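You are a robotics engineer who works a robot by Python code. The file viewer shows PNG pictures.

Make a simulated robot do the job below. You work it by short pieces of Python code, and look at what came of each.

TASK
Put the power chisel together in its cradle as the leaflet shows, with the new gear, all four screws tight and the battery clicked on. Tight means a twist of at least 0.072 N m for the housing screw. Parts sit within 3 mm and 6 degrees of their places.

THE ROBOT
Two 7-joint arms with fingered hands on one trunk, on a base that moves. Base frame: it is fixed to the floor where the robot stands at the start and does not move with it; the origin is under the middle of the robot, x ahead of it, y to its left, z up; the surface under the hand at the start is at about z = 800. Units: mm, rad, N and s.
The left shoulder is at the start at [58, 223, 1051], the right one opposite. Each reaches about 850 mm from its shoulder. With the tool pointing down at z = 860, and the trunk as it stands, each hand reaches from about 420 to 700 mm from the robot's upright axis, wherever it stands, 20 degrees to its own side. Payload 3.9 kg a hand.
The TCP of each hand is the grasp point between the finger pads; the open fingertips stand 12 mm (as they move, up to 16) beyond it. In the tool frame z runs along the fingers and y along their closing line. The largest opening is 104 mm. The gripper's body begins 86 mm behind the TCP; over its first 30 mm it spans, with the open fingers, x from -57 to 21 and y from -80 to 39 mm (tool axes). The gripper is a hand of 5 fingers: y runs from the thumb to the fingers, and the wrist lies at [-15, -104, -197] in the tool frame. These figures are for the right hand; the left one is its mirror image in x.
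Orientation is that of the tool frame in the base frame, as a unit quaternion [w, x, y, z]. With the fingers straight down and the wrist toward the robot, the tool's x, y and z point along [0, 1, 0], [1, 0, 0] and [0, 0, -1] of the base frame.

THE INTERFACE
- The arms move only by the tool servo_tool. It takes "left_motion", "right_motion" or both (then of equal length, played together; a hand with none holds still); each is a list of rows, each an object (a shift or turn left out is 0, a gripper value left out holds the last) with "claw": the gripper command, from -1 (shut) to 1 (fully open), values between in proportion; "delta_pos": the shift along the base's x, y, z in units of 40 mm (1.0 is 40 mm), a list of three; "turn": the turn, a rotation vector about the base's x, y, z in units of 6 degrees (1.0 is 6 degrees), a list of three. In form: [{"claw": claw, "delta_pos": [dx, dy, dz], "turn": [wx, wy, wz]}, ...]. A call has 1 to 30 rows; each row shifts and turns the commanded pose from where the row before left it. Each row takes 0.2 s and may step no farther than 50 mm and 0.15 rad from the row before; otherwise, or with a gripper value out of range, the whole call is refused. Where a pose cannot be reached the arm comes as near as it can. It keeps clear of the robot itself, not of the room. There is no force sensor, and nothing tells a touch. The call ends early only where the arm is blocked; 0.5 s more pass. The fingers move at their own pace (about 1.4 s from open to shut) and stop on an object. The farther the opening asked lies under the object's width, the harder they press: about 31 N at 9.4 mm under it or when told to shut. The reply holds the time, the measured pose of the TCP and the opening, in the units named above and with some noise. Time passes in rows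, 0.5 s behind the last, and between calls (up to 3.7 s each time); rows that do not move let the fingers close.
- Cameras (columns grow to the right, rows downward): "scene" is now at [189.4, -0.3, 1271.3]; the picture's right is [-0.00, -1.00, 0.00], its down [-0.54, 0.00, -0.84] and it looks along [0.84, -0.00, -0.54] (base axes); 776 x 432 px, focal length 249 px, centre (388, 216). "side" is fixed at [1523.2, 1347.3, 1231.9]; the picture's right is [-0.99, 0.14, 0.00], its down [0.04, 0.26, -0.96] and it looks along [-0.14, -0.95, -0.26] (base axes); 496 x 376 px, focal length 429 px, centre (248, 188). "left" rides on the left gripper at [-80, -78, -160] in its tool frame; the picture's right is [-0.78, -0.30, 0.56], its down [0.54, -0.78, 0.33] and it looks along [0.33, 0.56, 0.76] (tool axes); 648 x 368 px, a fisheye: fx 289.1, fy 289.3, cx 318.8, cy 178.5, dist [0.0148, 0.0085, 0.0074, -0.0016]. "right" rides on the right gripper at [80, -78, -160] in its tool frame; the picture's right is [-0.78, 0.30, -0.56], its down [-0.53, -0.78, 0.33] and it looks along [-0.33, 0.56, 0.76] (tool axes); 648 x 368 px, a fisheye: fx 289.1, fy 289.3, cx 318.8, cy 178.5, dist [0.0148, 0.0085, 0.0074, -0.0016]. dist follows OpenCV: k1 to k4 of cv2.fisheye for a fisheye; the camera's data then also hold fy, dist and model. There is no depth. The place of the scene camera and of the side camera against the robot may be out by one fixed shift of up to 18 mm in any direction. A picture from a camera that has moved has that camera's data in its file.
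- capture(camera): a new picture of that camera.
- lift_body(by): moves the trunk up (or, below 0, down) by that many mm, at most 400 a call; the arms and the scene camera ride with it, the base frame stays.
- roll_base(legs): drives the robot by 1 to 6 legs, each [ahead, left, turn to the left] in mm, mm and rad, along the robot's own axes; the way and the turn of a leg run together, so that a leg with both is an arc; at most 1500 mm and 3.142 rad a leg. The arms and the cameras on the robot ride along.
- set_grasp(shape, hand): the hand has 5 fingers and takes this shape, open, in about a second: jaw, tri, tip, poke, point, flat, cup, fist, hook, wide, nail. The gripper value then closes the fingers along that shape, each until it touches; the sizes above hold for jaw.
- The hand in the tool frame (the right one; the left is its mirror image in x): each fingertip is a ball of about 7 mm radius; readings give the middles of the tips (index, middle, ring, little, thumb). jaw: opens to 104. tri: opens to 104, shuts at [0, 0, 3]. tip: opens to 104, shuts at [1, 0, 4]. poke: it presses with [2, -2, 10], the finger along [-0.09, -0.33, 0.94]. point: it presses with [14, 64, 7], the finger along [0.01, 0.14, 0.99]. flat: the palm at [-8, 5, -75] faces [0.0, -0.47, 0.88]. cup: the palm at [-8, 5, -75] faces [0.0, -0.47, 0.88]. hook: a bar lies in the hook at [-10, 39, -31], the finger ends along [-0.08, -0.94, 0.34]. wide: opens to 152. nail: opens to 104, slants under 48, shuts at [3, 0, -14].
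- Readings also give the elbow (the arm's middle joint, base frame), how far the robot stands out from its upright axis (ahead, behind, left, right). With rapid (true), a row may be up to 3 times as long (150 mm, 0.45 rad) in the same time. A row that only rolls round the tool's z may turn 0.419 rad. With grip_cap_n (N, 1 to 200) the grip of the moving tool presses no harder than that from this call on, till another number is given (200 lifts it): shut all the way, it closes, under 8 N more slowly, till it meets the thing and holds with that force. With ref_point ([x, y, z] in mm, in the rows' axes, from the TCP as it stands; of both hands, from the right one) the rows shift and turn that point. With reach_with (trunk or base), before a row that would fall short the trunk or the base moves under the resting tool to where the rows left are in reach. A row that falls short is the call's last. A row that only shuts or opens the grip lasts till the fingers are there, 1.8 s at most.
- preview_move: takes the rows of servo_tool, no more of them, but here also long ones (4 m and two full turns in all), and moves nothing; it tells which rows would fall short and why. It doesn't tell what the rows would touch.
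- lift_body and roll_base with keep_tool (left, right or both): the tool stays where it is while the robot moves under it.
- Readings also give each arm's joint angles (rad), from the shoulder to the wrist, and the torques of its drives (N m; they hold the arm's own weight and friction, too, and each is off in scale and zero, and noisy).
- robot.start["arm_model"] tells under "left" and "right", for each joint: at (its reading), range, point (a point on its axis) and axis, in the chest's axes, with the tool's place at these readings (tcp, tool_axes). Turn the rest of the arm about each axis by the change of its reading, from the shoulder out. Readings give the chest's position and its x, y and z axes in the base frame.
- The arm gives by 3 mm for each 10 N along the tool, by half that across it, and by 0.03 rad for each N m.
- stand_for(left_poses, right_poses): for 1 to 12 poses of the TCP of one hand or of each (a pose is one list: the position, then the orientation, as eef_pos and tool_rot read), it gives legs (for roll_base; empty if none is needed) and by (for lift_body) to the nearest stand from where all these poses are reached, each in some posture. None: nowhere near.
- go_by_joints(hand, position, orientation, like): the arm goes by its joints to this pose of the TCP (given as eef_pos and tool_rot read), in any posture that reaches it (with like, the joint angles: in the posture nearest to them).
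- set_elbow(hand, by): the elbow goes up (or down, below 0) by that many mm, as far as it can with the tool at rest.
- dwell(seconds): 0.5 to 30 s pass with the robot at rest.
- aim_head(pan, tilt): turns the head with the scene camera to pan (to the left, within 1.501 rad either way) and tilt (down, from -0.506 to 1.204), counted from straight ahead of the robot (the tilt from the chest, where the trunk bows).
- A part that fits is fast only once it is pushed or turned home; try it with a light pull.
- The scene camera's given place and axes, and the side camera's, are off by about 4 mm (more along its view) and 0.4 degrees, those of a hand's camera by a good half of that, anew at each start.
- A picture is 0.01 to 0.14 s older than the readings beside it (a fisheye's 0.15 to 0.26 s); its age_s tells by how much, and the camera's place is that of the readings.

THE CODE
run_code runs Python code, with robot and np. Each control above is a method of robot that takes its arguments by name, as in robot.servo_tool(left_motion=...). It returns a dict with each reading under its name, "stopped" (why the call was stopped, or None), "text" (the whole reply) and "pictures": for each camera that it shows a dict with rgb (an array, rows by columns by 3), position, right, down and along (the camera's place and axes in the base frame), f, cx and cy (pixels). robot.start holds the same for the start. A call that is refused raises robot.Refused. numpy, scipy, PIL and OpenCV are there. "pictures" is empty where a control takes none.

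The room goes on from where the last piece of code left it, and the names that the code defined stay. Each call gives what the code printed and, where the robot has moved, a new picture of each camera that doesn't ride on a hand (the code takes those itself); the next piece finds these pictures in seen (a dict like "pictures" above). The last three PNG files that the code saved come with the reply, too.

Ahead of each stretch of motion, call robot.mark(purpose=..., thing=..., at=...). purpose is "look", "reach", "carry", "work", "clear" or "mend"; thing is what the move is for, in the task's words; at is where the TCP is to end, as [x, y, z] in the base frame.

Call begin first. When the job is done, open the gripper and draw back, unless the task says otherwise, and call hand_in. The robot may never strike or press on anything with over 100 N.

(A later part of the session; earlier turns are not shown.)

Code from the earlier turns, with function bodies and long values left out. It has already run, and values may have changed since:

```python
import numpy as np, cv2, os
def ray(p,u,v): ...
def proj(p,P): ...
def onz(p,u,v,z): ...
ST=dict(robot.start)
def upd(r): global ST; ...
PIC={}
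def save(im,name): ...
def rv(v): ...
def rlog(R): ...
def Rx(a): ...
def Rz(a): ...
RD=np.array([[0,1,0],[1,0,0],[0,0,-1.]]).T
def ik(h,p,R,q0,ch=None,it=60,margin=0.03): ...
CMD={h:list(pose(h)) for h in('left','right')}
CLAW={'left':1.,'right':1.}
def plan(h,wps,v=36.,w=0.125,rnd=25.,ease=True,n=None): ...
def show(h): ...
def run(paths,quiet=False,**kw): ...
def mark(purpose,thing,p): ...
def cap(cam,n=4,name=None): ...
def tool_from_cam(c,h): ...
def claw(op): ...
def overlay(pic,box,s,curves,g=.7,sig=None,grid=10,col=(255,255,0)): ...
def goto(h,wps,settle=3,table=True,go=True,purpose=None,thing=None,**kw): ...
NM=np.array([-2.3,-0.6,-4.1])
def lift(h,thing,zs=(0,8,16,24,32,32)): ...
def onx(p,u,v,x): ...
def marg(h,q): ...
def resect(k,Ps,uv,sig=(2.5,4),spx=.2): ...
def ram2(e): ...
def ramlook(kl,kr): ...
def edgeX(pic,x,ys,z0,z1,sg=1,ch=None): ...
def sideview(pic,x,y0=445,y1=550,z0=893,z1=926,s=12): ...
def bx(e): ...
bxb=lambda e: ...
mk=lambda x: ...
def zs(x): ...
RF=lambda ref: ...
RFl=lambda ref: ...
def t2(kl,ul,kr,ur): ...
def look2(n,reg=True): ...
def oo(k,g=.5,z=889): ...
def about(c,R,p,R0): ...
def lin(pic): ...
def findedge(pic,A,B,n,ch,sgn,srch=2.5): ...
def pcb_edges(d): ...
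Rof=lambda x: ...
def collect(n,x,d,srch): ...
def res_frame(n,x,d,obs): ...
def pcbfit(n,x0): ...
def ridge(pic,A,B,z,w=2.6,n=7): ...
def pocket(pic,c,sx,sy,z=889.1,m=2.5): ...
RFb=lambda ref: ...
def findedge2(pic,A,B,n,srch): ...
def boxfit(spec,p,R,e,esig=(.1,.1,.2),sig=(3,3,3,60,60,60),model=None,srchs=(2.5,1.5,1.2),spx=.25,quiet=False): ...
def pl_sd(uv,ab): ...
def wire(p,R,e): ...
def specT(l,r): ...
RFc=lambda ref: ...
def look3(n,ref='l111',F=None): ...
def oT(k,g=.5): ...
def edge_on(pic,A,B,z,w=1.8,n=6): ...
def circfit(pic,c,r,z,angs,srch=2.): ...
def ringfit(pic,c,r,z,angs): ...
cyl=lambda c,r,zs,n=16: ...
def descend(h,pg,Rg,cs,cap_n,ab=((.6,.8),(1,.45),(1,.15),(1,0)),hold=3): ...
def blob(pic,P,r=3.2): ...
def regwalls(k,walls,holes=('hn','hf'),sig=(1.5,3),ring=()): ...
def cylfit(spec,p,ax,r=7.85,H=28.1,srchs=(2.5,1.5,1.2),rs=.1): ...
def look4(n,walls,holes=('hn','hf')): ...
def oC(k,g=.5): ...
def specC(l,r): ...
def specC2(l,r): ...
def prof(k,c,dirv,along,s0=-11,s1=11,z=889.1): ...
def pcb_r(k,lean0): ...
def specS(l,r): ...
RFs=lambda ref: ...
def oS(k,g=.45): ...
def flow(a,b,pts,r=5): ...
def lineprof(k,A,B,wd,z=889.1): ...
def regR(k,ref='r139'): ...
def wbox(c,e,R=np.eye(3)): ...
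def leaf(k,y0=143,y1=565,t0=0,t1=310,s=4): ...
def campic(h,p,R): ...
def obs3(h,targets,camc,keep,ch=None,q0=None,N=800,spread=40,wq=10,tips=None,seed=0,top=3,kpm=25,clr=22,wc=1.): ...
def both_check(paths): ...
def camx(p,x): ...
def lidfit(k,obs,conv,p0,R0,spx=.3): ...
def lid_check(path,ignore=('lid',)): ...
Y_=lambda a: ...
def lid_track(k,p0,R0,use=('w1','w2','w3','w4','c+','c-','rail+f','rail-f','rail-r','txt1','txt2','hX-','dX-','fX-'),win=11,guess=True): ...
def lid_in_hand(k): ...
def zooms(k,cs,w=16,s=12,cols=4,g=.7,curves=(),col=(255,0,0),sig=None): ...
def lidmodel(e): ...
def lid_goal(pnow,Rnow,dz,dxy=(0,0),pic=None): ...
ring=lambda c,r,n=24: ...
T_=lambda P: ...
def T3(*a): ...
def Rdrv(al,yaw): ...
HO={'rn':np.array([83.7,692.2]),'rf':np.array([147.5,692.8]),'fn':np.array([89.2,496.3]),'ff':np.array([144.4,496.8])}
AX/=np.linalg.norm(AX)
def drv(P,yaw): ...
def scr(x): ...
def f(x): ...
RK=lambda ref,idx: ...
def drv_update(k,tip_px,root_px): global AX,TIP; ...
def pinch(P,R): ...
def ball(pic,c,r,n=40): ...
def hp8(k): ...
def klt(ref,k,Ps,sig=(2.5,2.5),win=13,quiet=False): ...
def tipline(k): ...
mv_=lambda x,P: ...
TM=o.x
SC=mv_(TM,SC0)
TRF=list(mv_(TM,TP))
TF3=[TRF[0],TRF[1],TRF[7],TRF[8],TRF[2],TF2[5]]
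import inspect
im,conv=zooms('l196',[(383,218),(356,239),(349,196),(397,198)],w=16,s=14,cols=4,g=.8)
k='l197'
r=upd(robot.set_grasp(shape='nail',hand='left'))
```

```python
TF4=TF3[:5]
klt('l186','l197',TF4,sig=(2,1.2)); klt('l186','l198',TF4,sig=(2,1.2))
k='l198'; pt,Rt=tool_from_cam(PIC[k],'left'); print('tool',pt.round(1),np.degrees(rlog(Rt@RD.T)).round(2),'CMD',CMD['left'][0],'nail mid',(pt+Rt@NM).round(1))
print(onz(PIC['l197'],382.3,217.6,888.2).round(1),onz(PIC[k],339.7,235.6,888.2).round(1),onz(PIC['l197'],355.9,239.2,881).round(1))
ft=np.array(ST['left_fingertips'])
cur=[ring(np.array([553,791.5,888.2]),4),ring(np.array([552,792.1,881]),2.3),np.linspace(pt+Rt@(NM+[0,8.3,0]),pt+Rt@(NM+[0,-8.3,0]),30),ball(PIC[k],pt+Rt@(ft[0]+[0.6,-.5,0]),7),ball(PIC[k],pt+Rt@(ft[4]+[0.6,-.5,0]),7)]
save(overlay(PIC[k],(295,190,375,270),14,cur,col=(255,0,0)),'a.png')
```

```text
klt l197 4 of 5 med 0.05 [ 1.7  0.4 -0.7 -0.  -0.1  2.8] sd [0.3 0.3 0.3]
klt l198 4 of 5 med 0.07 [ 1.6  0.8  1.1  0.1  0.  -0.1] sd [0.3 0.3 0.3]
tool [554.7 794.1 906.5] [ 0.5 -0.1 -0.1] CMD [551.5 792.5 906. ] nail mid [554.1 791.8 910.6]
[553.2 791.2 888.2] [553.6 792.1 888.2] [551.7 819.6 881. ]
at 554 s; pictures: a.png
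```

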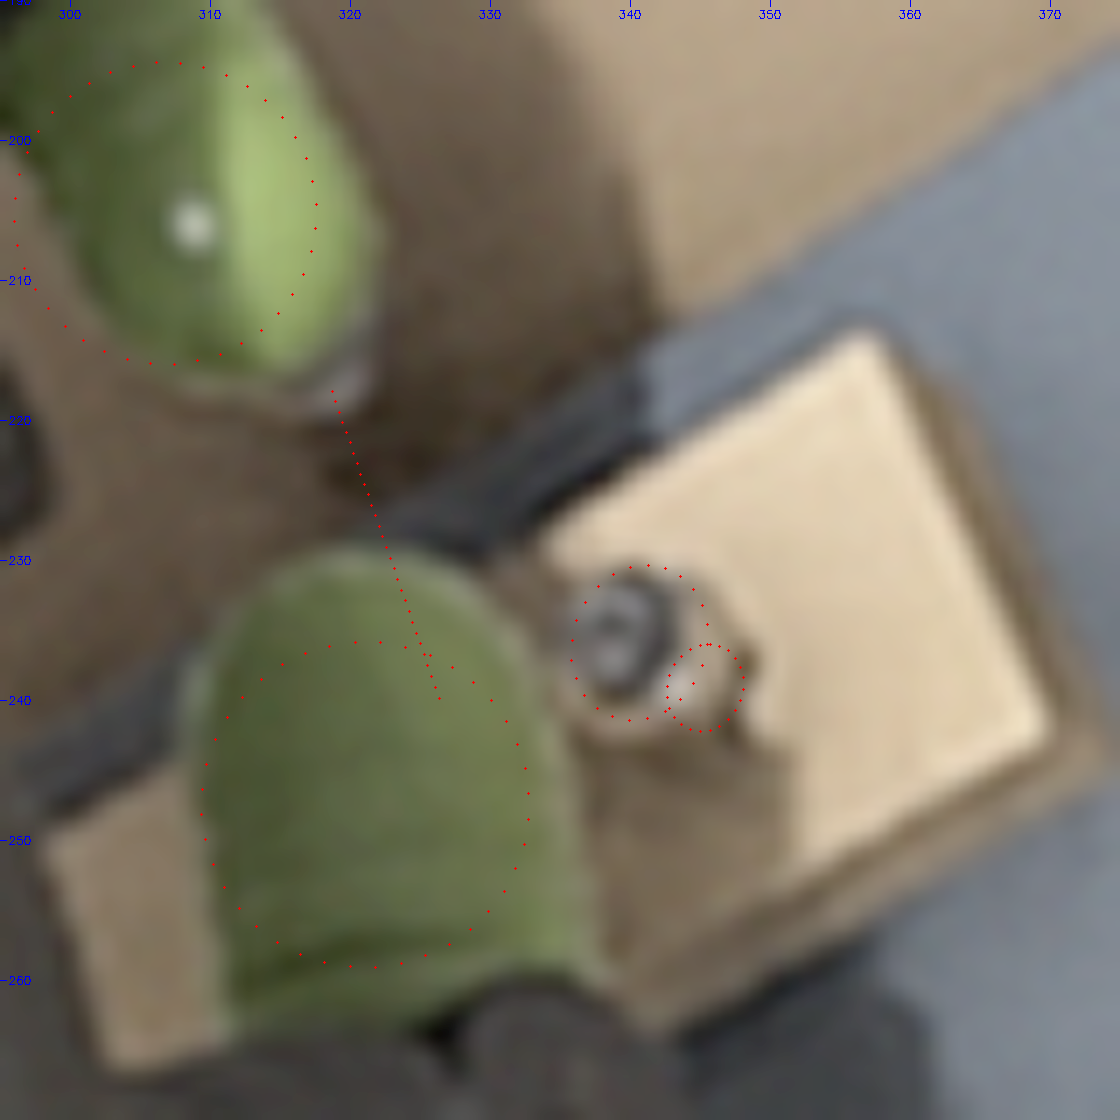

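```python
pg=np.array([550.4,792.6,879.6]); mark('reach','housing screw',pg)
p0=CMD['left'][0].copy()
run({'left':[(np.r_[pg[:2],pg[2]+(p0[2]-pg[2])*b],RD,claw(17)) for b in (.72,.42,.18,.05,0,0,0)]},grip_cap_n=5)
cap('left',6,'l199'); k='l199'; klt('l198',k,TF4[:4],sig=(2,1.2))
pt,Rt=tool_from_cam(PIC[k],'left'); print('tool',pt.round(1),np.degrees(rlog(Rt@RD.T)).round(2),'CMD',CMD['left'][0],'nail mid',(pt+Rt@NM).round(1))
ft=np.array(ST['left_fingertips']); print(ft)
cur=[ring(np.array([553.5,791.8,888.2]),4),np.linspace(pt+Rt@(NM+[0,8.3,0]),pt+Rt@(NM+[0,-8.3,0]),30)]
save(np.hstack([overlay(PIC[k],(290,190,360,270),11,c_,col=(255,0,0)) for c_ in (cur,[])]),'a.png')
```

```text
left at [552.7 793.1 878.8] rot [0.3 0.  0. ] err [ 2.3  0.5 -0.8] [0.26, 0.01, 0.0] open 16.8 q [  81.   40. -103.   43.   64.  -51.   65.] elbow [ 236. 1005. 1168.] t 555.5
klt l199 3 of 4 med 0.05 [ 2.4  0.7  0.8  0.  -0.1  0. ] sd [0.4 0.4 0.8]
tool [555.9 794.3 880.2] [ 0.5 -0.1 -0. ] CMD [550.4 792.6 879.6] nail mid [555.3 791.9 884.3]
[[ -2.2  16.2 -13.8]
 [  9.3  -3.5 -47.5]
 [ 25.   -7.  -54.7]
 [ 36.4  -7.8 -62.1]
 [ -3.  -15.6 -14.3]]
at 556 s; pictures: scene, side, a.png
```

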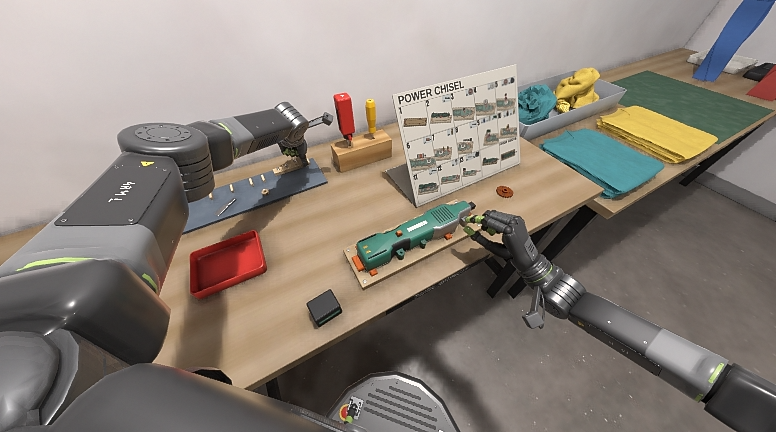

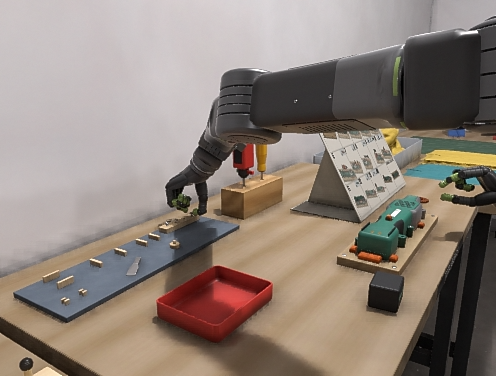

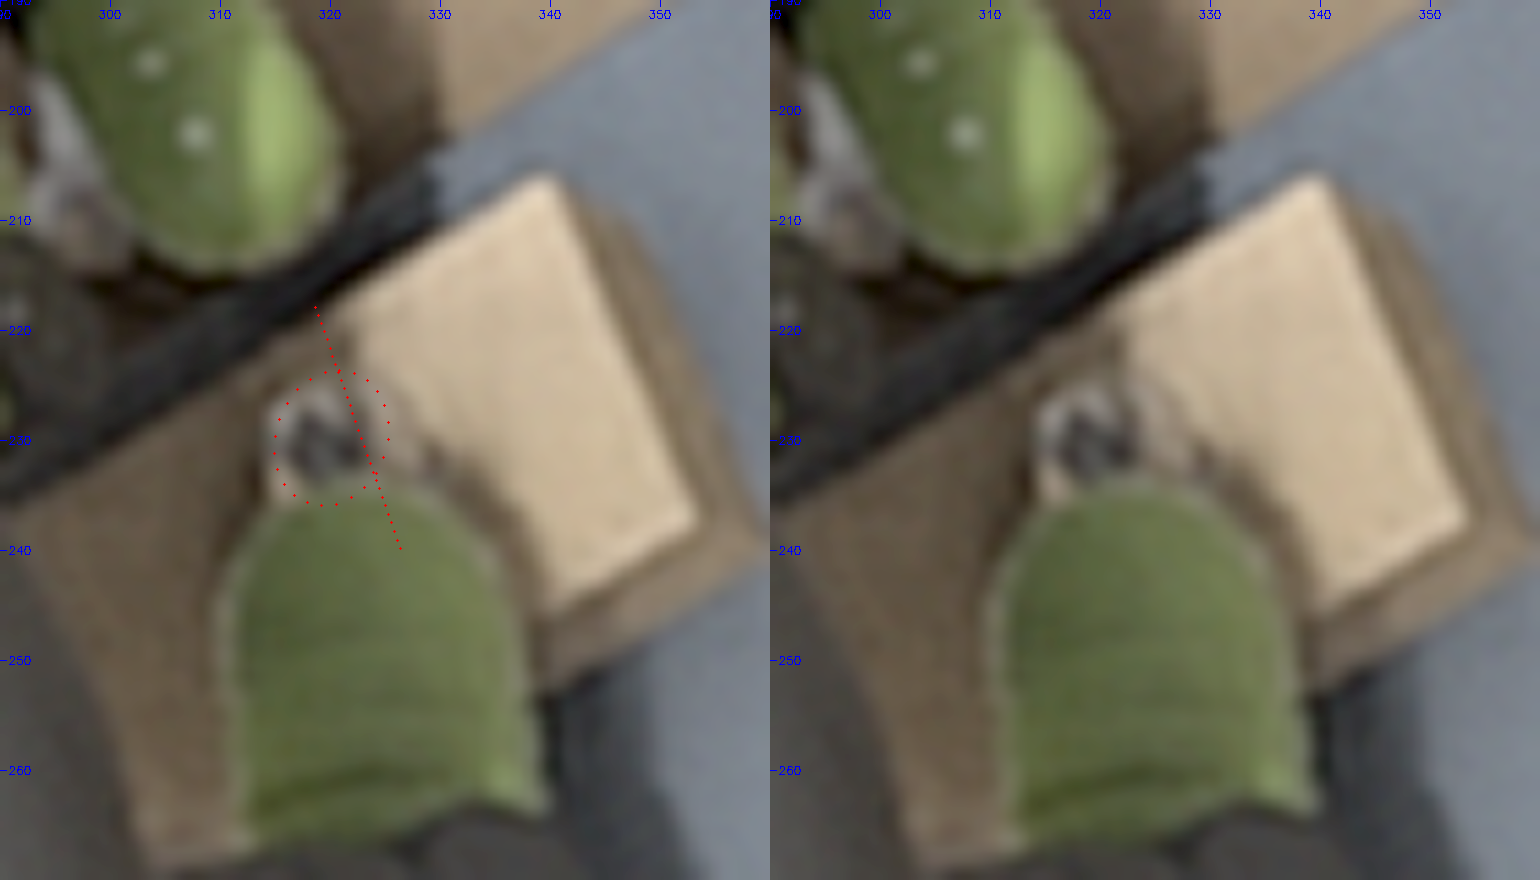

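```python
pg=CMD['left'][0]+[-2.2,0,-0.6]; mark('reach','housing screw',pg)
run({'left':[(pg,RD,claw(17))]*2},grip_cap_n=5,quiet=True)
run({'left':[(pg,RD,-1)]*2})
cap('left',6,'l200'); k='l200'; klt('l199',k,TF4[:4],sig=(2,1.2))
pt,Rt=tool_from_cam(PIC[k],'left'); print('tool',pt.round(1),np.degrees(rlog(Rt@RD.T)).round(2),'CMD',CMD['left'][0],'nail mid',(pt+Rt@NM).round(1))
ft=np.array(ST['left_fingertips']); print(ft)
cur=[ring(np.array([553.5,791.8,888.2]),4),np.linspace(pt+Rt@(NM+[0,8.3,0]),pt+Rt@(NM+[0,-8.3,0]),30)]
save(np.hstack([overlay(PIC[k],(290,190,360,270),11,c_,col=(255,0,0)) for c_ in (cur,[])]),'a.png')
```

```text
left at [549.2 791.8 878.2] rot [ 0.2 -0.1 -0.1] err [ 1.  -0.8 -0.8] [0.21, -0.09, -0.1] open 3.4 q [  82.   41. -103.   44.   63.  -51.   66.] elbow [ 235. 1010. 1167.] t 557.3
klt l200 3 of 4 med 0.07 [ 2.3  1.7  1.4  0.1 -0.2  0.1] sd [0.5 0.4 0.8]
tool [552.3 793.7 880.1] [ 0.3 -0.1 -0.2] CMD [548.2 792.6 879. ] nail mid [551.7 791.4 884.1]
[[ -4.2   6.9 -13.8]
 [  9.3  -3.4 -51. ]
 [ 25.2  -7.4 -60.2]
 [ 35.5  -8.6 -66.8]
 [ -2.5 -11.1 -15.5]]
at 557 s; pictures: scene, side, a.png
```

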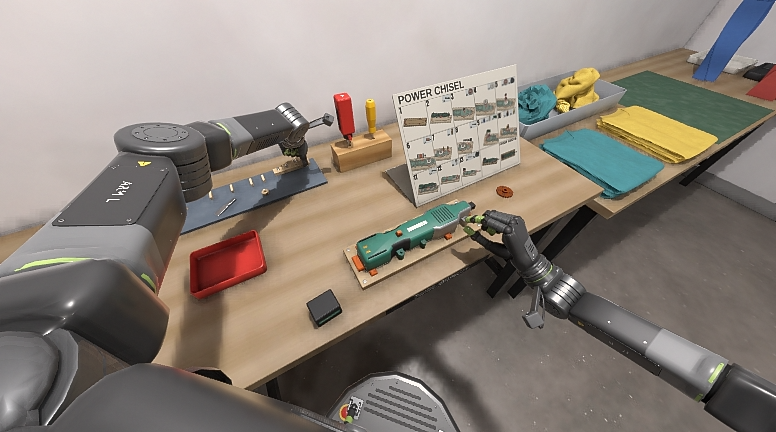

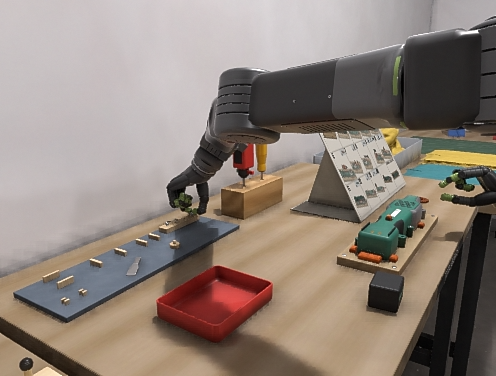

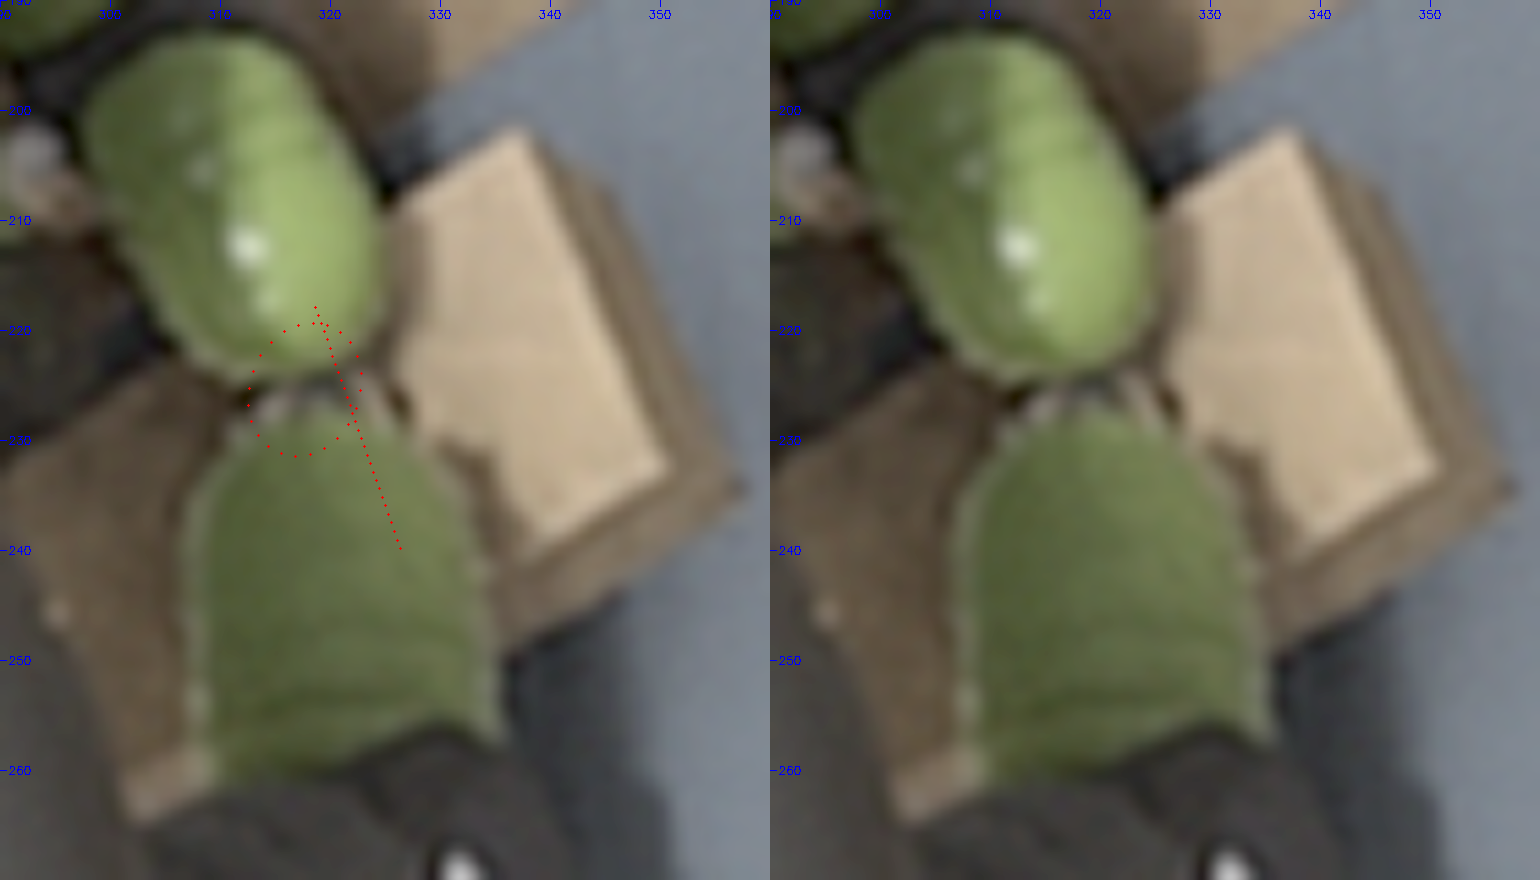

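```python
lift('left','housing screw',zs=(3,9,17,25,33,41,46,48,48))
cap('left',6,'l201'); k='l201'
pt,Rt=tool_from_cam(PIC[k],'left')
ax=np.array([pt+Rt@(NM+[0,0,a]) for a in np.linspace(-4,16,21)])
save(np.hstack([overlay(PIC[k],(295,195,365,275),11,c_,col=(255,0,0)) for c_ in ([ax],[])]),'a.png')
```

```text
left at [549.  793.3 926.4] rot [ 0.2 -0.1  0. ] err [ 0.8  0.7 -0.6] [0.21, -0.09, 0.0] open 1.9 q [  88.   44. -104.   50.   65.  -56.   65.] elbow [ 237. 1026. 1198.] t 559.3
[[-5.0, 5.7, -13.2], [9.4, -3.7, -52.8], [25.6, -6.1, -61.2], [35.4, -7.2, -67.1], [-1.8, -10.6, -14.7]]
at 559 s; pictures: scene, side, a.png
```

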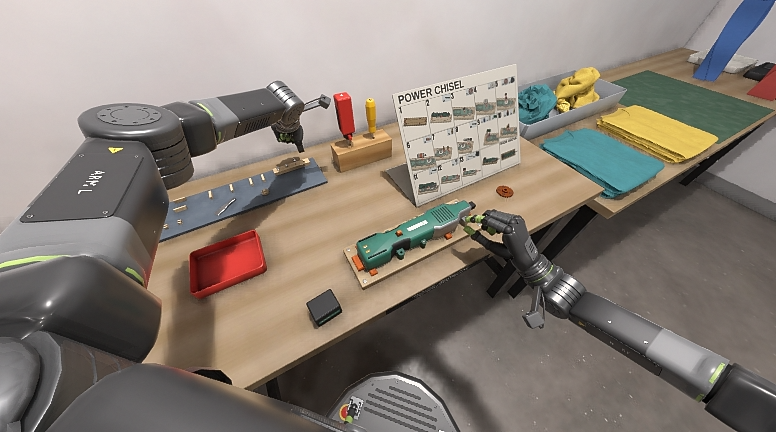

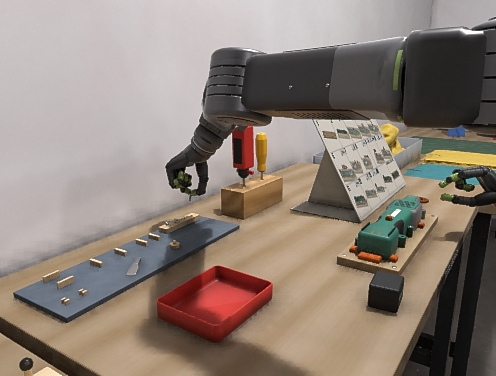

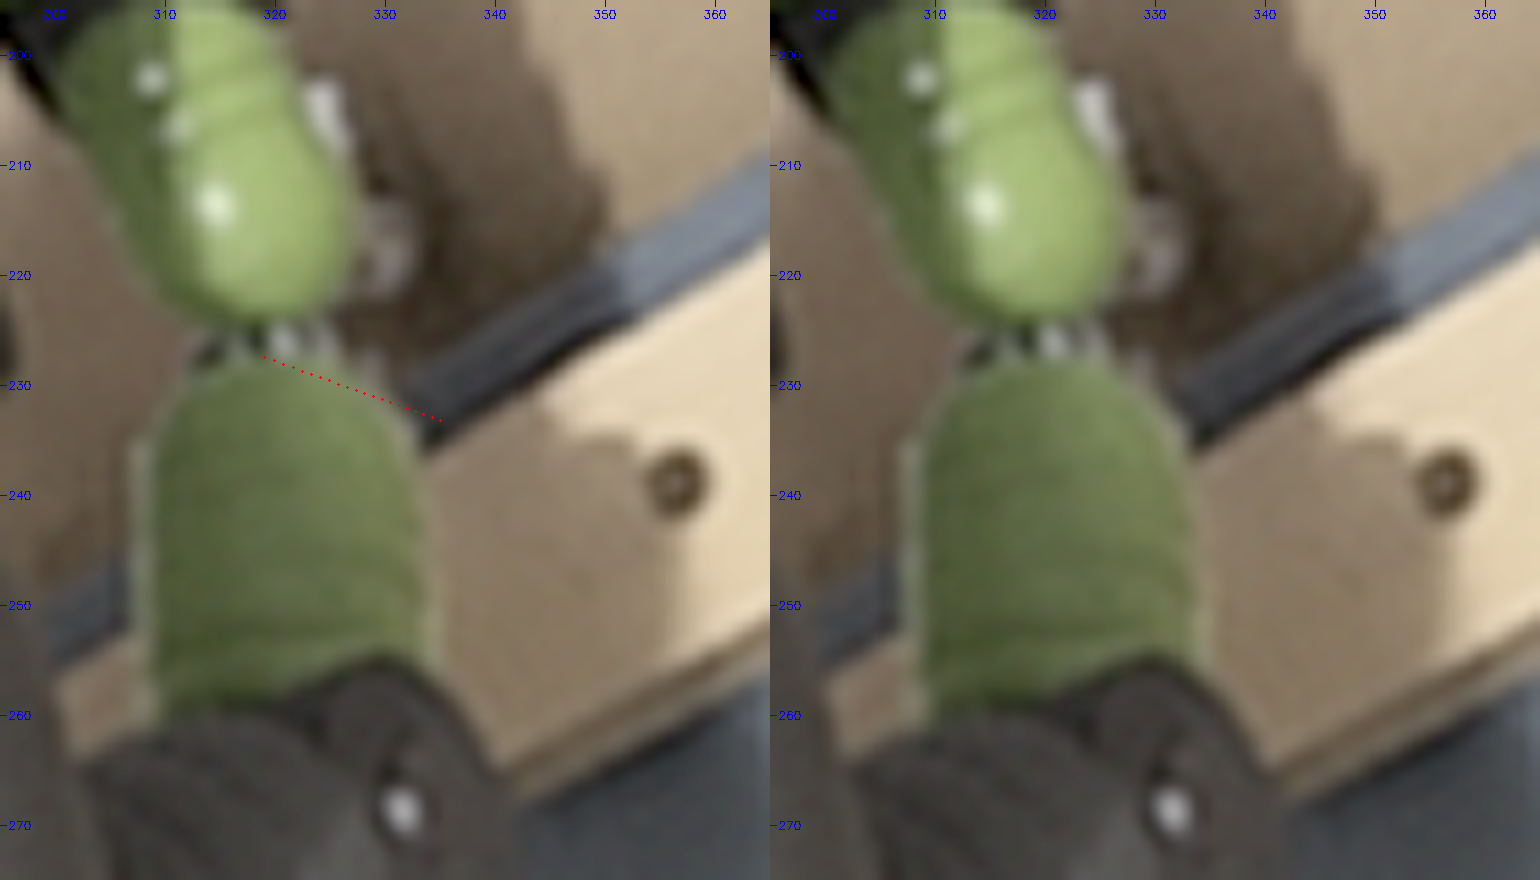

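```python
cap('side',8,'d28'); cap('right',8,'r198'); cap('scene',8,'s18')
P=pt+Rt@(NM+[0,0,6])
ims=[]
for kk in('d28','r198','s18'):
    u=proj(PIC[kk],P[None])[0]; print(kk,u.round(1))
    ims.append(zooms(kk,[u],w=14,s=18,cols=1,g=.8)[0])
save(np.hstack(ims),'a.png')
save(overlay(PIC['l201'],(305,210,345,250),24,[],g=.55,sig=.6),'b.png')
```

```text
d28 [191.2 198.1]
r198 [187.2 240.6]
s18 [300.7 150.5]
at 559 s; pictures: a.png, b.png
```

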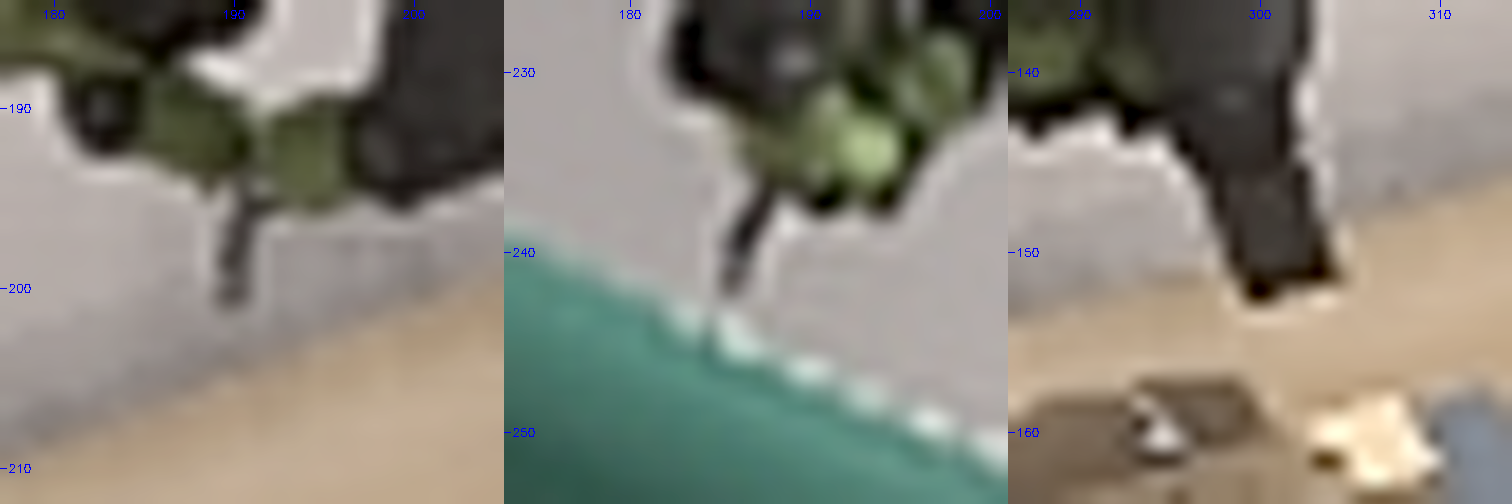

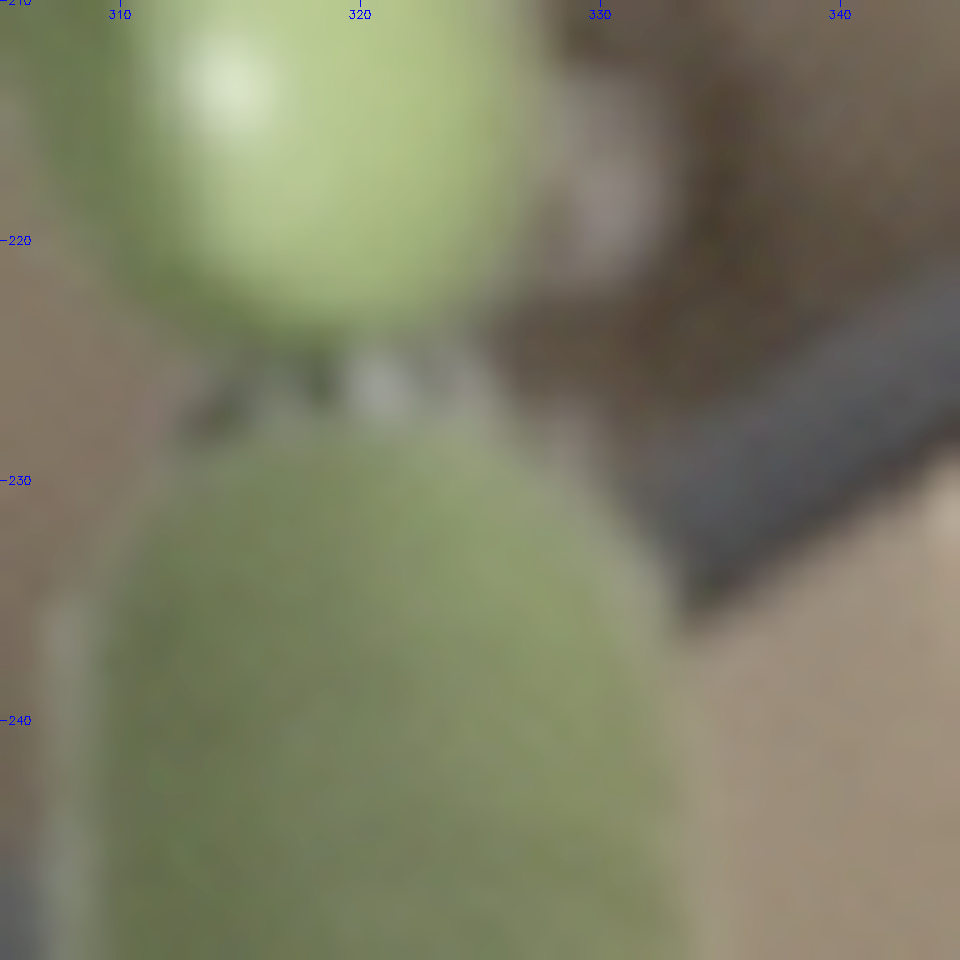

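```python
def lean_from(obs):
    N=[]
    for kk,a,b in obs:
        p=PIC[kk]; ra=ray(p,*a) if 'ray' in globals() else None
        da=onz(p,*a,0)-p['position']; db=onz(p,*b,0)-p['position']; n=np.cross(da/np.linalg.norm(da),db/np.linalg.norm(db)); N.append(n/np.linalg.norm(n))
    d=np.linalg.svd(np.array(N))[2][-1]; return d*np.sign(-d[2])
d=lean_from([('d28',(190.75,194.6),(189.75,201)),('r198',(187.5,236.5),(185.4,242.3))]); print(d.round(2), (Rt.T@d).round(2))
for kk in('d28','r198'): print(kk,proj(PIC[kk],np.array([P+[0,0,6],P-[0,0,8]])).round(1),PIC[kk]['position'].round())
print(HO, AX)
Rp=Rdrv(0,0)
path=plan('left',[([500,800,975],RD,-1),([330,760,985],Rz(-45)@RD,-1),([130,700,975],Rp,-1),([86,693,945],Rp,-1,14)],v=30)
both_check({'left':path})
q=np.array(ST['left_joint angles'])
for p,R,c in path: q=ik('left',p,R,q)[0]; print(np.degrees(q).round(),round(marg('left',q)))
```

```text
[ 0.2  0.  -1. ] [0.  0.2 1. ]
d28 [[191.1 195.6]
 [191.3 201.3]] [ -98. 1513. 1222.]
r198 [[188.1 238.3]
 [186.  243.6]] [-153.  566.  935.]
{'rn': array([ 83.7, 692.2]), 'rf': array([147.5, 692.8]), 'fn': array([ 89.2, 496.3]), 'ff': array([144.4, 496.8])} [ 0.8 -0.  -0.6]
gap [326, 326, 326, 326, 326, 326, 319, 304, 291, 280, 269, 255, 223, 193, 164, 138, 122, 113, 104, 98, 96]
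left 21 rows; ik err 0.0 q [  92.   50. -107.  125.   56.  -48.   45.] {'tools': (40.0, 25, 0), 'cradle': (58.0, 0, 20), 'works': (21.0, 0, 20), 'btn': (28.0, 0, 19)}
[  89.   45. -105.   53.   64.  -57.   67.] 42
[  92.   49. -105.   61.   62.  -61.   71.] 42
[  95.   52. -105.   70.   61.  -64.   73.] 42
[  96.   55. -106.   78.   60.  -64.   72.] 41
[  97.   58. -106.   85.   59.  -63.   70.] 41
[  97.   60. -106.   91.   59.  -61.   66.] 41
[  98.   62. -106.   96.   59.  -59.   63.] 41
[  98.   63. -106.  101.   60.  -58.   59.] 41
[  99.   64. -106.  105.   61.  -56.   55.] 39
[  99.   65. -106.  108.   62.  -54.   51.] 36
[  99.   64. -106.  112.   63.  -53.   48.] 32
[  99.   63. -106.  114.   64.  -51.   45.] 30
[  98.   62. -106.  117.   65.  -50.   42.] 27
[  98.   61. -106.  119.   66.  -49.   39.] 25
[  98.   58. -106.  120.   67.  -47.   36.] 24
[  98.   56. -106.  121.   68.  -46.   33.] 23
[  97.   54. -106.  123.   67.  -46.   34.] 21
[  96.   53. -107.  124.   63.  -46.   37.] 20
[  94.   51. -107.  124.   60.  -47.   41.] 20
[  93.   50. -107.  125.   57.  -47.   44.] 19
[  92.   50. -107.  125.   56.  -48.   45.] 19
at 559 s; pictures: none, as the robot has not moved
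```

```python
STIP=np.array([-2.3,3.2,10.5]); Rp=Rx(11)@Rdrv(0,0)
ph=np.r_[HO['rn'],914]-Rp@STIP+[-2.0,-1,0]; print(ph)
goto('left',[([495,800,970],RD,-1),([330,760,980],Rz(-45)@RD,-1),([130,700,970],Rp,-1),(ph+[0,0,22],Rp,-1,20),(ph,Rp,-1,10)],v=34,settle=3,purpose='carry',thing='housing screw')
print(ST['left_fingertips'])
cap('left',6,'l202'); cap('right',8,'r199'); cap('side',6,'d29')
P=np.r_[HO['rn'],908]
ims=[zooms(kk,[proj(PIC[kk],P[None])[0]],w=w_,s=s_,cols=1,g=.7,curves=[ring(np.r_[HO['rn'],898.7],2.65)])[0] for kk,w_,s_ in(('l202',36,10),('r199',36,10))]
save(np.hstack(ims),'a.png')
```

```text
[ 84.  692.3 924.9]
left 25 rows; ik err 0.0 q [  94.   42. -108.  119.   67.  -54.   40.] {'tools': (40.0, 25, 0), 'cradle': (37.0, 0, 21), 'works': (1.0, 0, 21), 'btn': (21.0, 0, 21)}
left at [ 84.7 692.3 924. ] rot [  8.5   8.5 -89.8] err [ 0.7 -0.  -0.9] [-0.17, -0.01, -0.05] open 0.3 q [  92.   42. -108.  118.   66.  -53.   40.] elbow [ 242. 1017. 1220.] t 565.2
[[-4.0, 6.3, -14.0], [9.4, -3.9, -53.7], [25.7, -6.1, -61.9], [35.4, -7.2, -67.1], [-2.6, -11.0, -14.9]]
at 565 s; pictures: scene, side, a.png
```

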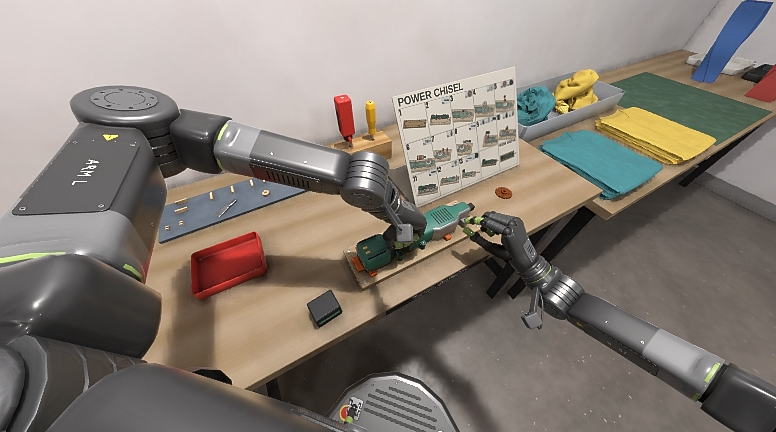

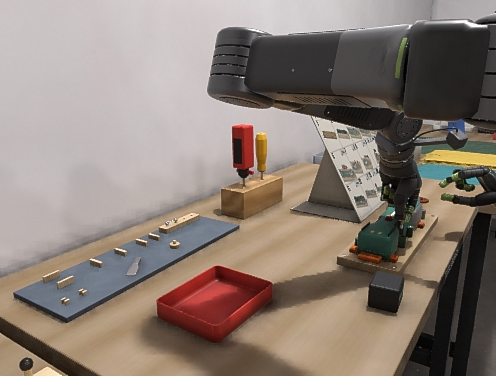

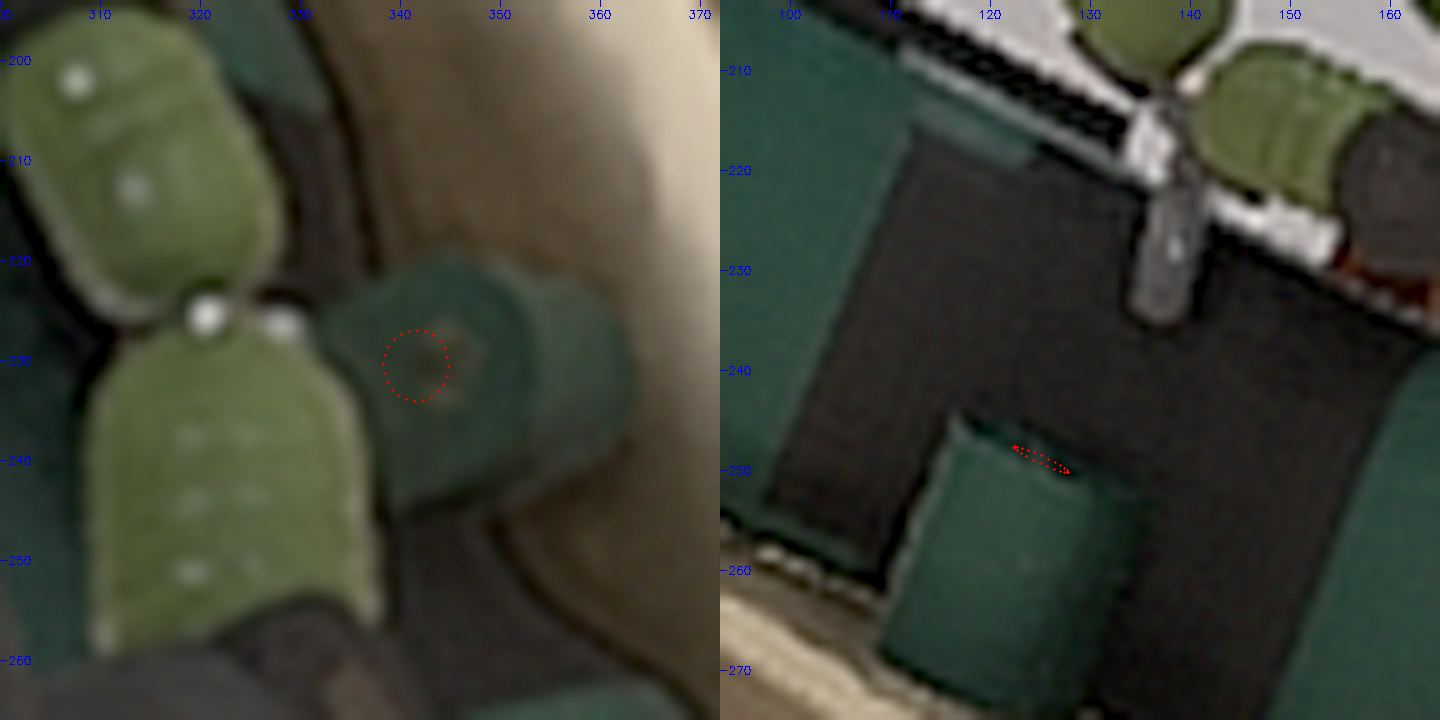

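```python
k='r199'
vert=np.array([np.r_[HO['rn'],z] for z in np.linspace(898.7,935,37)])
a=overlay(PIC[k],(112,196,162,262),16,[vert,ring(np.r_[HO['rn'],898.7],2.65),ring(np.r_[HO['rn'],898.7],8)],g=.5,col=(255,0,0))
b=overlay(PIC['l202'],(305,200,365,266),16,[vert,ring(np.r_[HO['rn'],898.7],2.65),ring(np.r_[HO['rn'],898.7],8)],g=.5,col=(255,0,0))
save(np.hstack([a,b]),'a.png')
print(PIC[k]['position'],PIC['l202']['position'])
```

```text
[-154.7  565.1  932.7] [   5.9  738.8 1093.9]
at 565 s; pictures: a.png
```

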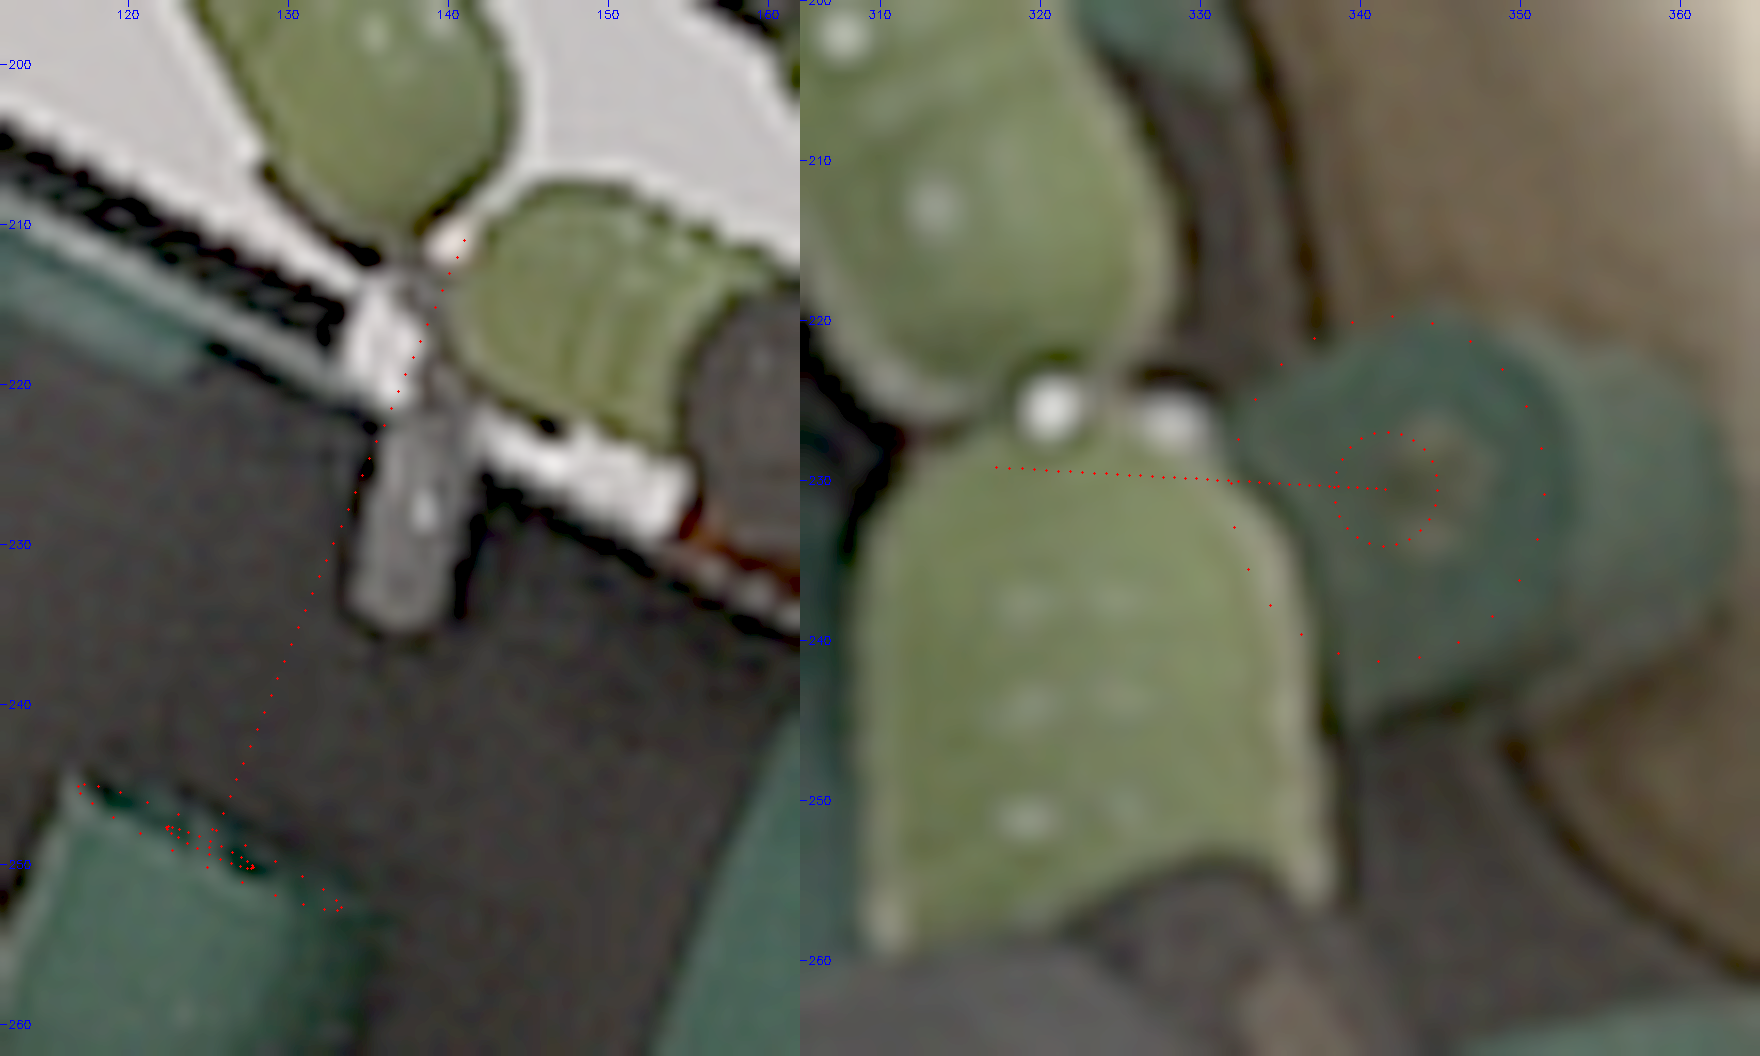

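```python
Hn=np.r_[HO['rn'],898.7]
resect('l202',[Hn],[(344.2,230.5)],sig=(2,1.2)); resect('r199',[Hn],[(125.4,249.2)],sig=(2,1.2))
pt,Rt=tool_from_cam(PIC['l202'],'left'); print('tool',pt,CMD['left'][0])
print(t2('l202',(332,227.5),'r199',(136.9,235)))
print(t2('l202',(320.5,226.5),'r199',(139.6,215)))
for zz in (910,912,914): print(onz(PIC['l202'],332,227.5,zz).round(1))
for xx in (82,84,86): print(onx(PIC['r199'],136.9,235,xx).round(1),onx(PIC['r199'],139.6,215,xx).round(1))
print('nail mid',pt+Rt@NM, 'model tip',pt+Rt@STIP)
raw=PIC['r199']['rgb'][196:246,118:160]; save(cv2.resize(np.clip(raw,0,255).astype(np.uint8),None,fx=20,fy=20,interpolation=cv2.INTER_CUBIC),'a.png')
```

```text
resect [ 1.6 -0.8  0.7 -0.1 -0.1  0. ] [[-0.0, -0.0]]
resect [-0.1  0.3  0.1  0.  -0.   0. ] [[-0.0, -0.0]]
tool [ 87.4 691.1 924.6] [ 84.  692.3 924.9]
(array([ 85.5, 688.7, 914.1]), [array([-1.1, -0.7]), array([-1., -0.])])
(array([ 83.5, 691. , 931.9]), [array([1.6, 1. ]), array([ 1.3, -0. ])])
[ 86.7 688.4 910. ]
[ 85.9 689.  912. ]
[ 85.  689.5 914. ]
[ 82.  686.  914.7] [ 82.  691.3 931.4]
[ 84.  687.  914.6] [ 84.  692.4 931.4]
[ 86.  688.1 914.4] [ 86.  693.5 931.4]
nail mid [ 85.1 690.9 928.8] model tip [ 85.1 689.9 913.7]
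at 565 s; pictures: a.png
```

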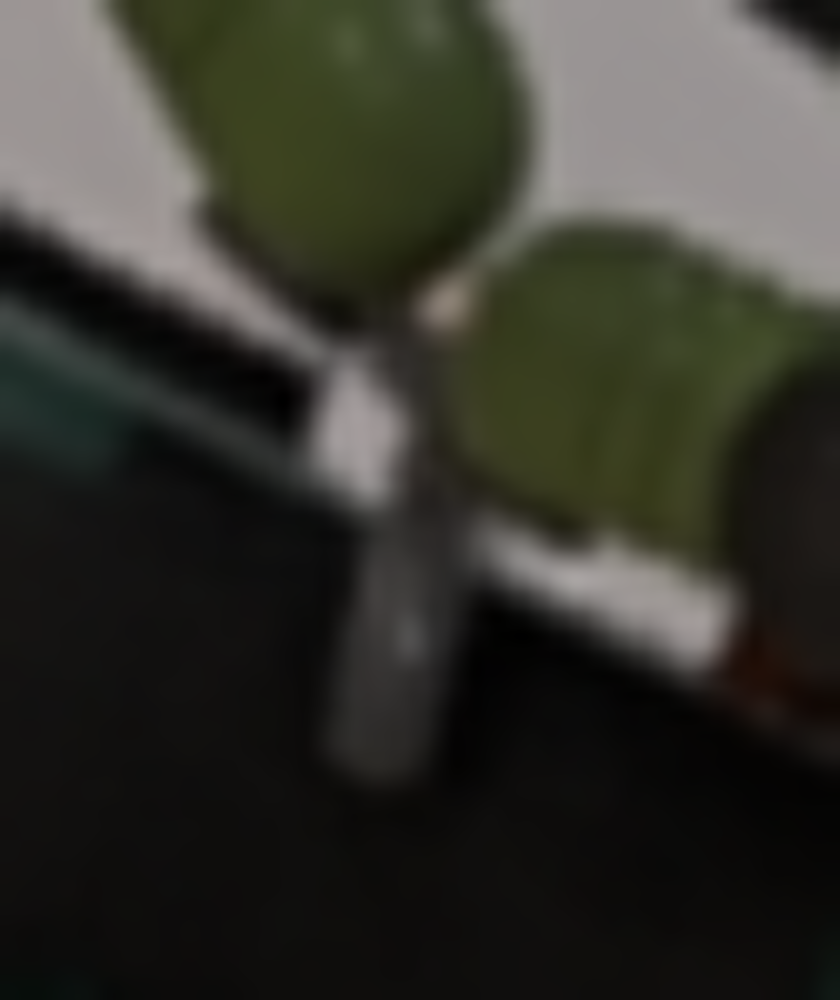

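```python
def movetip(h,tipnow,tipnew,dR,n=3,settle=2,c=None,ease=(.45,.85,1),**kw):
    p0,R0=CMD[h][0].copy(),CMD[h][1].copy(); pt,_=tool_from_cam(PIC[KK],h); off=pt-np.array(tipnow)
    w=rlog(dR); path=[]
    for a in ease:
        Ra=rv(w*a); path.append((p0+(np.array(tipnew)-tipnow)*a+(Ra@off-off),Ra@R0,CLAW[h] if c is None else c))
    run({h:path+[path[-1]]*settle},**kw)
KK='l202'; tipn=np.array([85.6,688.1,914.4]); STIP=Rt.T@(tipn-pt); print(STIP)
mark('carry','housing screw',CMD['left'][0]+[-2,4,-12])
movetip('left',tipn,np.r_[HO['rn'],902.3],Rx(9))
print(ST['left_fingertips'])
cap('left',6,'l203'); cap('right',8,'r200')
def pair(kl,kr,H,w=30,s=14,g=.5,extra=[]):
    vert=np.array([H+[0,0,z] for z in np.linspace(0,24,13)]); cur=[vert,ring(H,2.65,16)]+extra
    return np.hstack([zooms(kk,[proj(PIC[kk],(H+[0,0,10])[None])[0]],w=w,s=s,cols=1,g=g,curves=cur)[0] for kk in(kl,kr)])
save(pair('l203','r200',Hn),'a.png')
```

```text
[-1.8  4.9  9.5]
left at [ 83.2 695.4 913.8] rot [ 15.4  15.4 -89.2] err [1.1 0.6 0.6] [-0.39, 0.04, -0.13] open 0.3 q [  93.   37. -109.  113.   74.  -59.   36.] elbow [ 235.  985. 1224.] t 566.7
[[-4.0, 4.5, -14.4], [8.8, -2.2, -54.5], [25.7, -6.1, -61.9], [36.5, -6.7, -67.7], [-3.3, -10.2, -14.9]]
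at 567 s; pictures: scene, side, a.png
```

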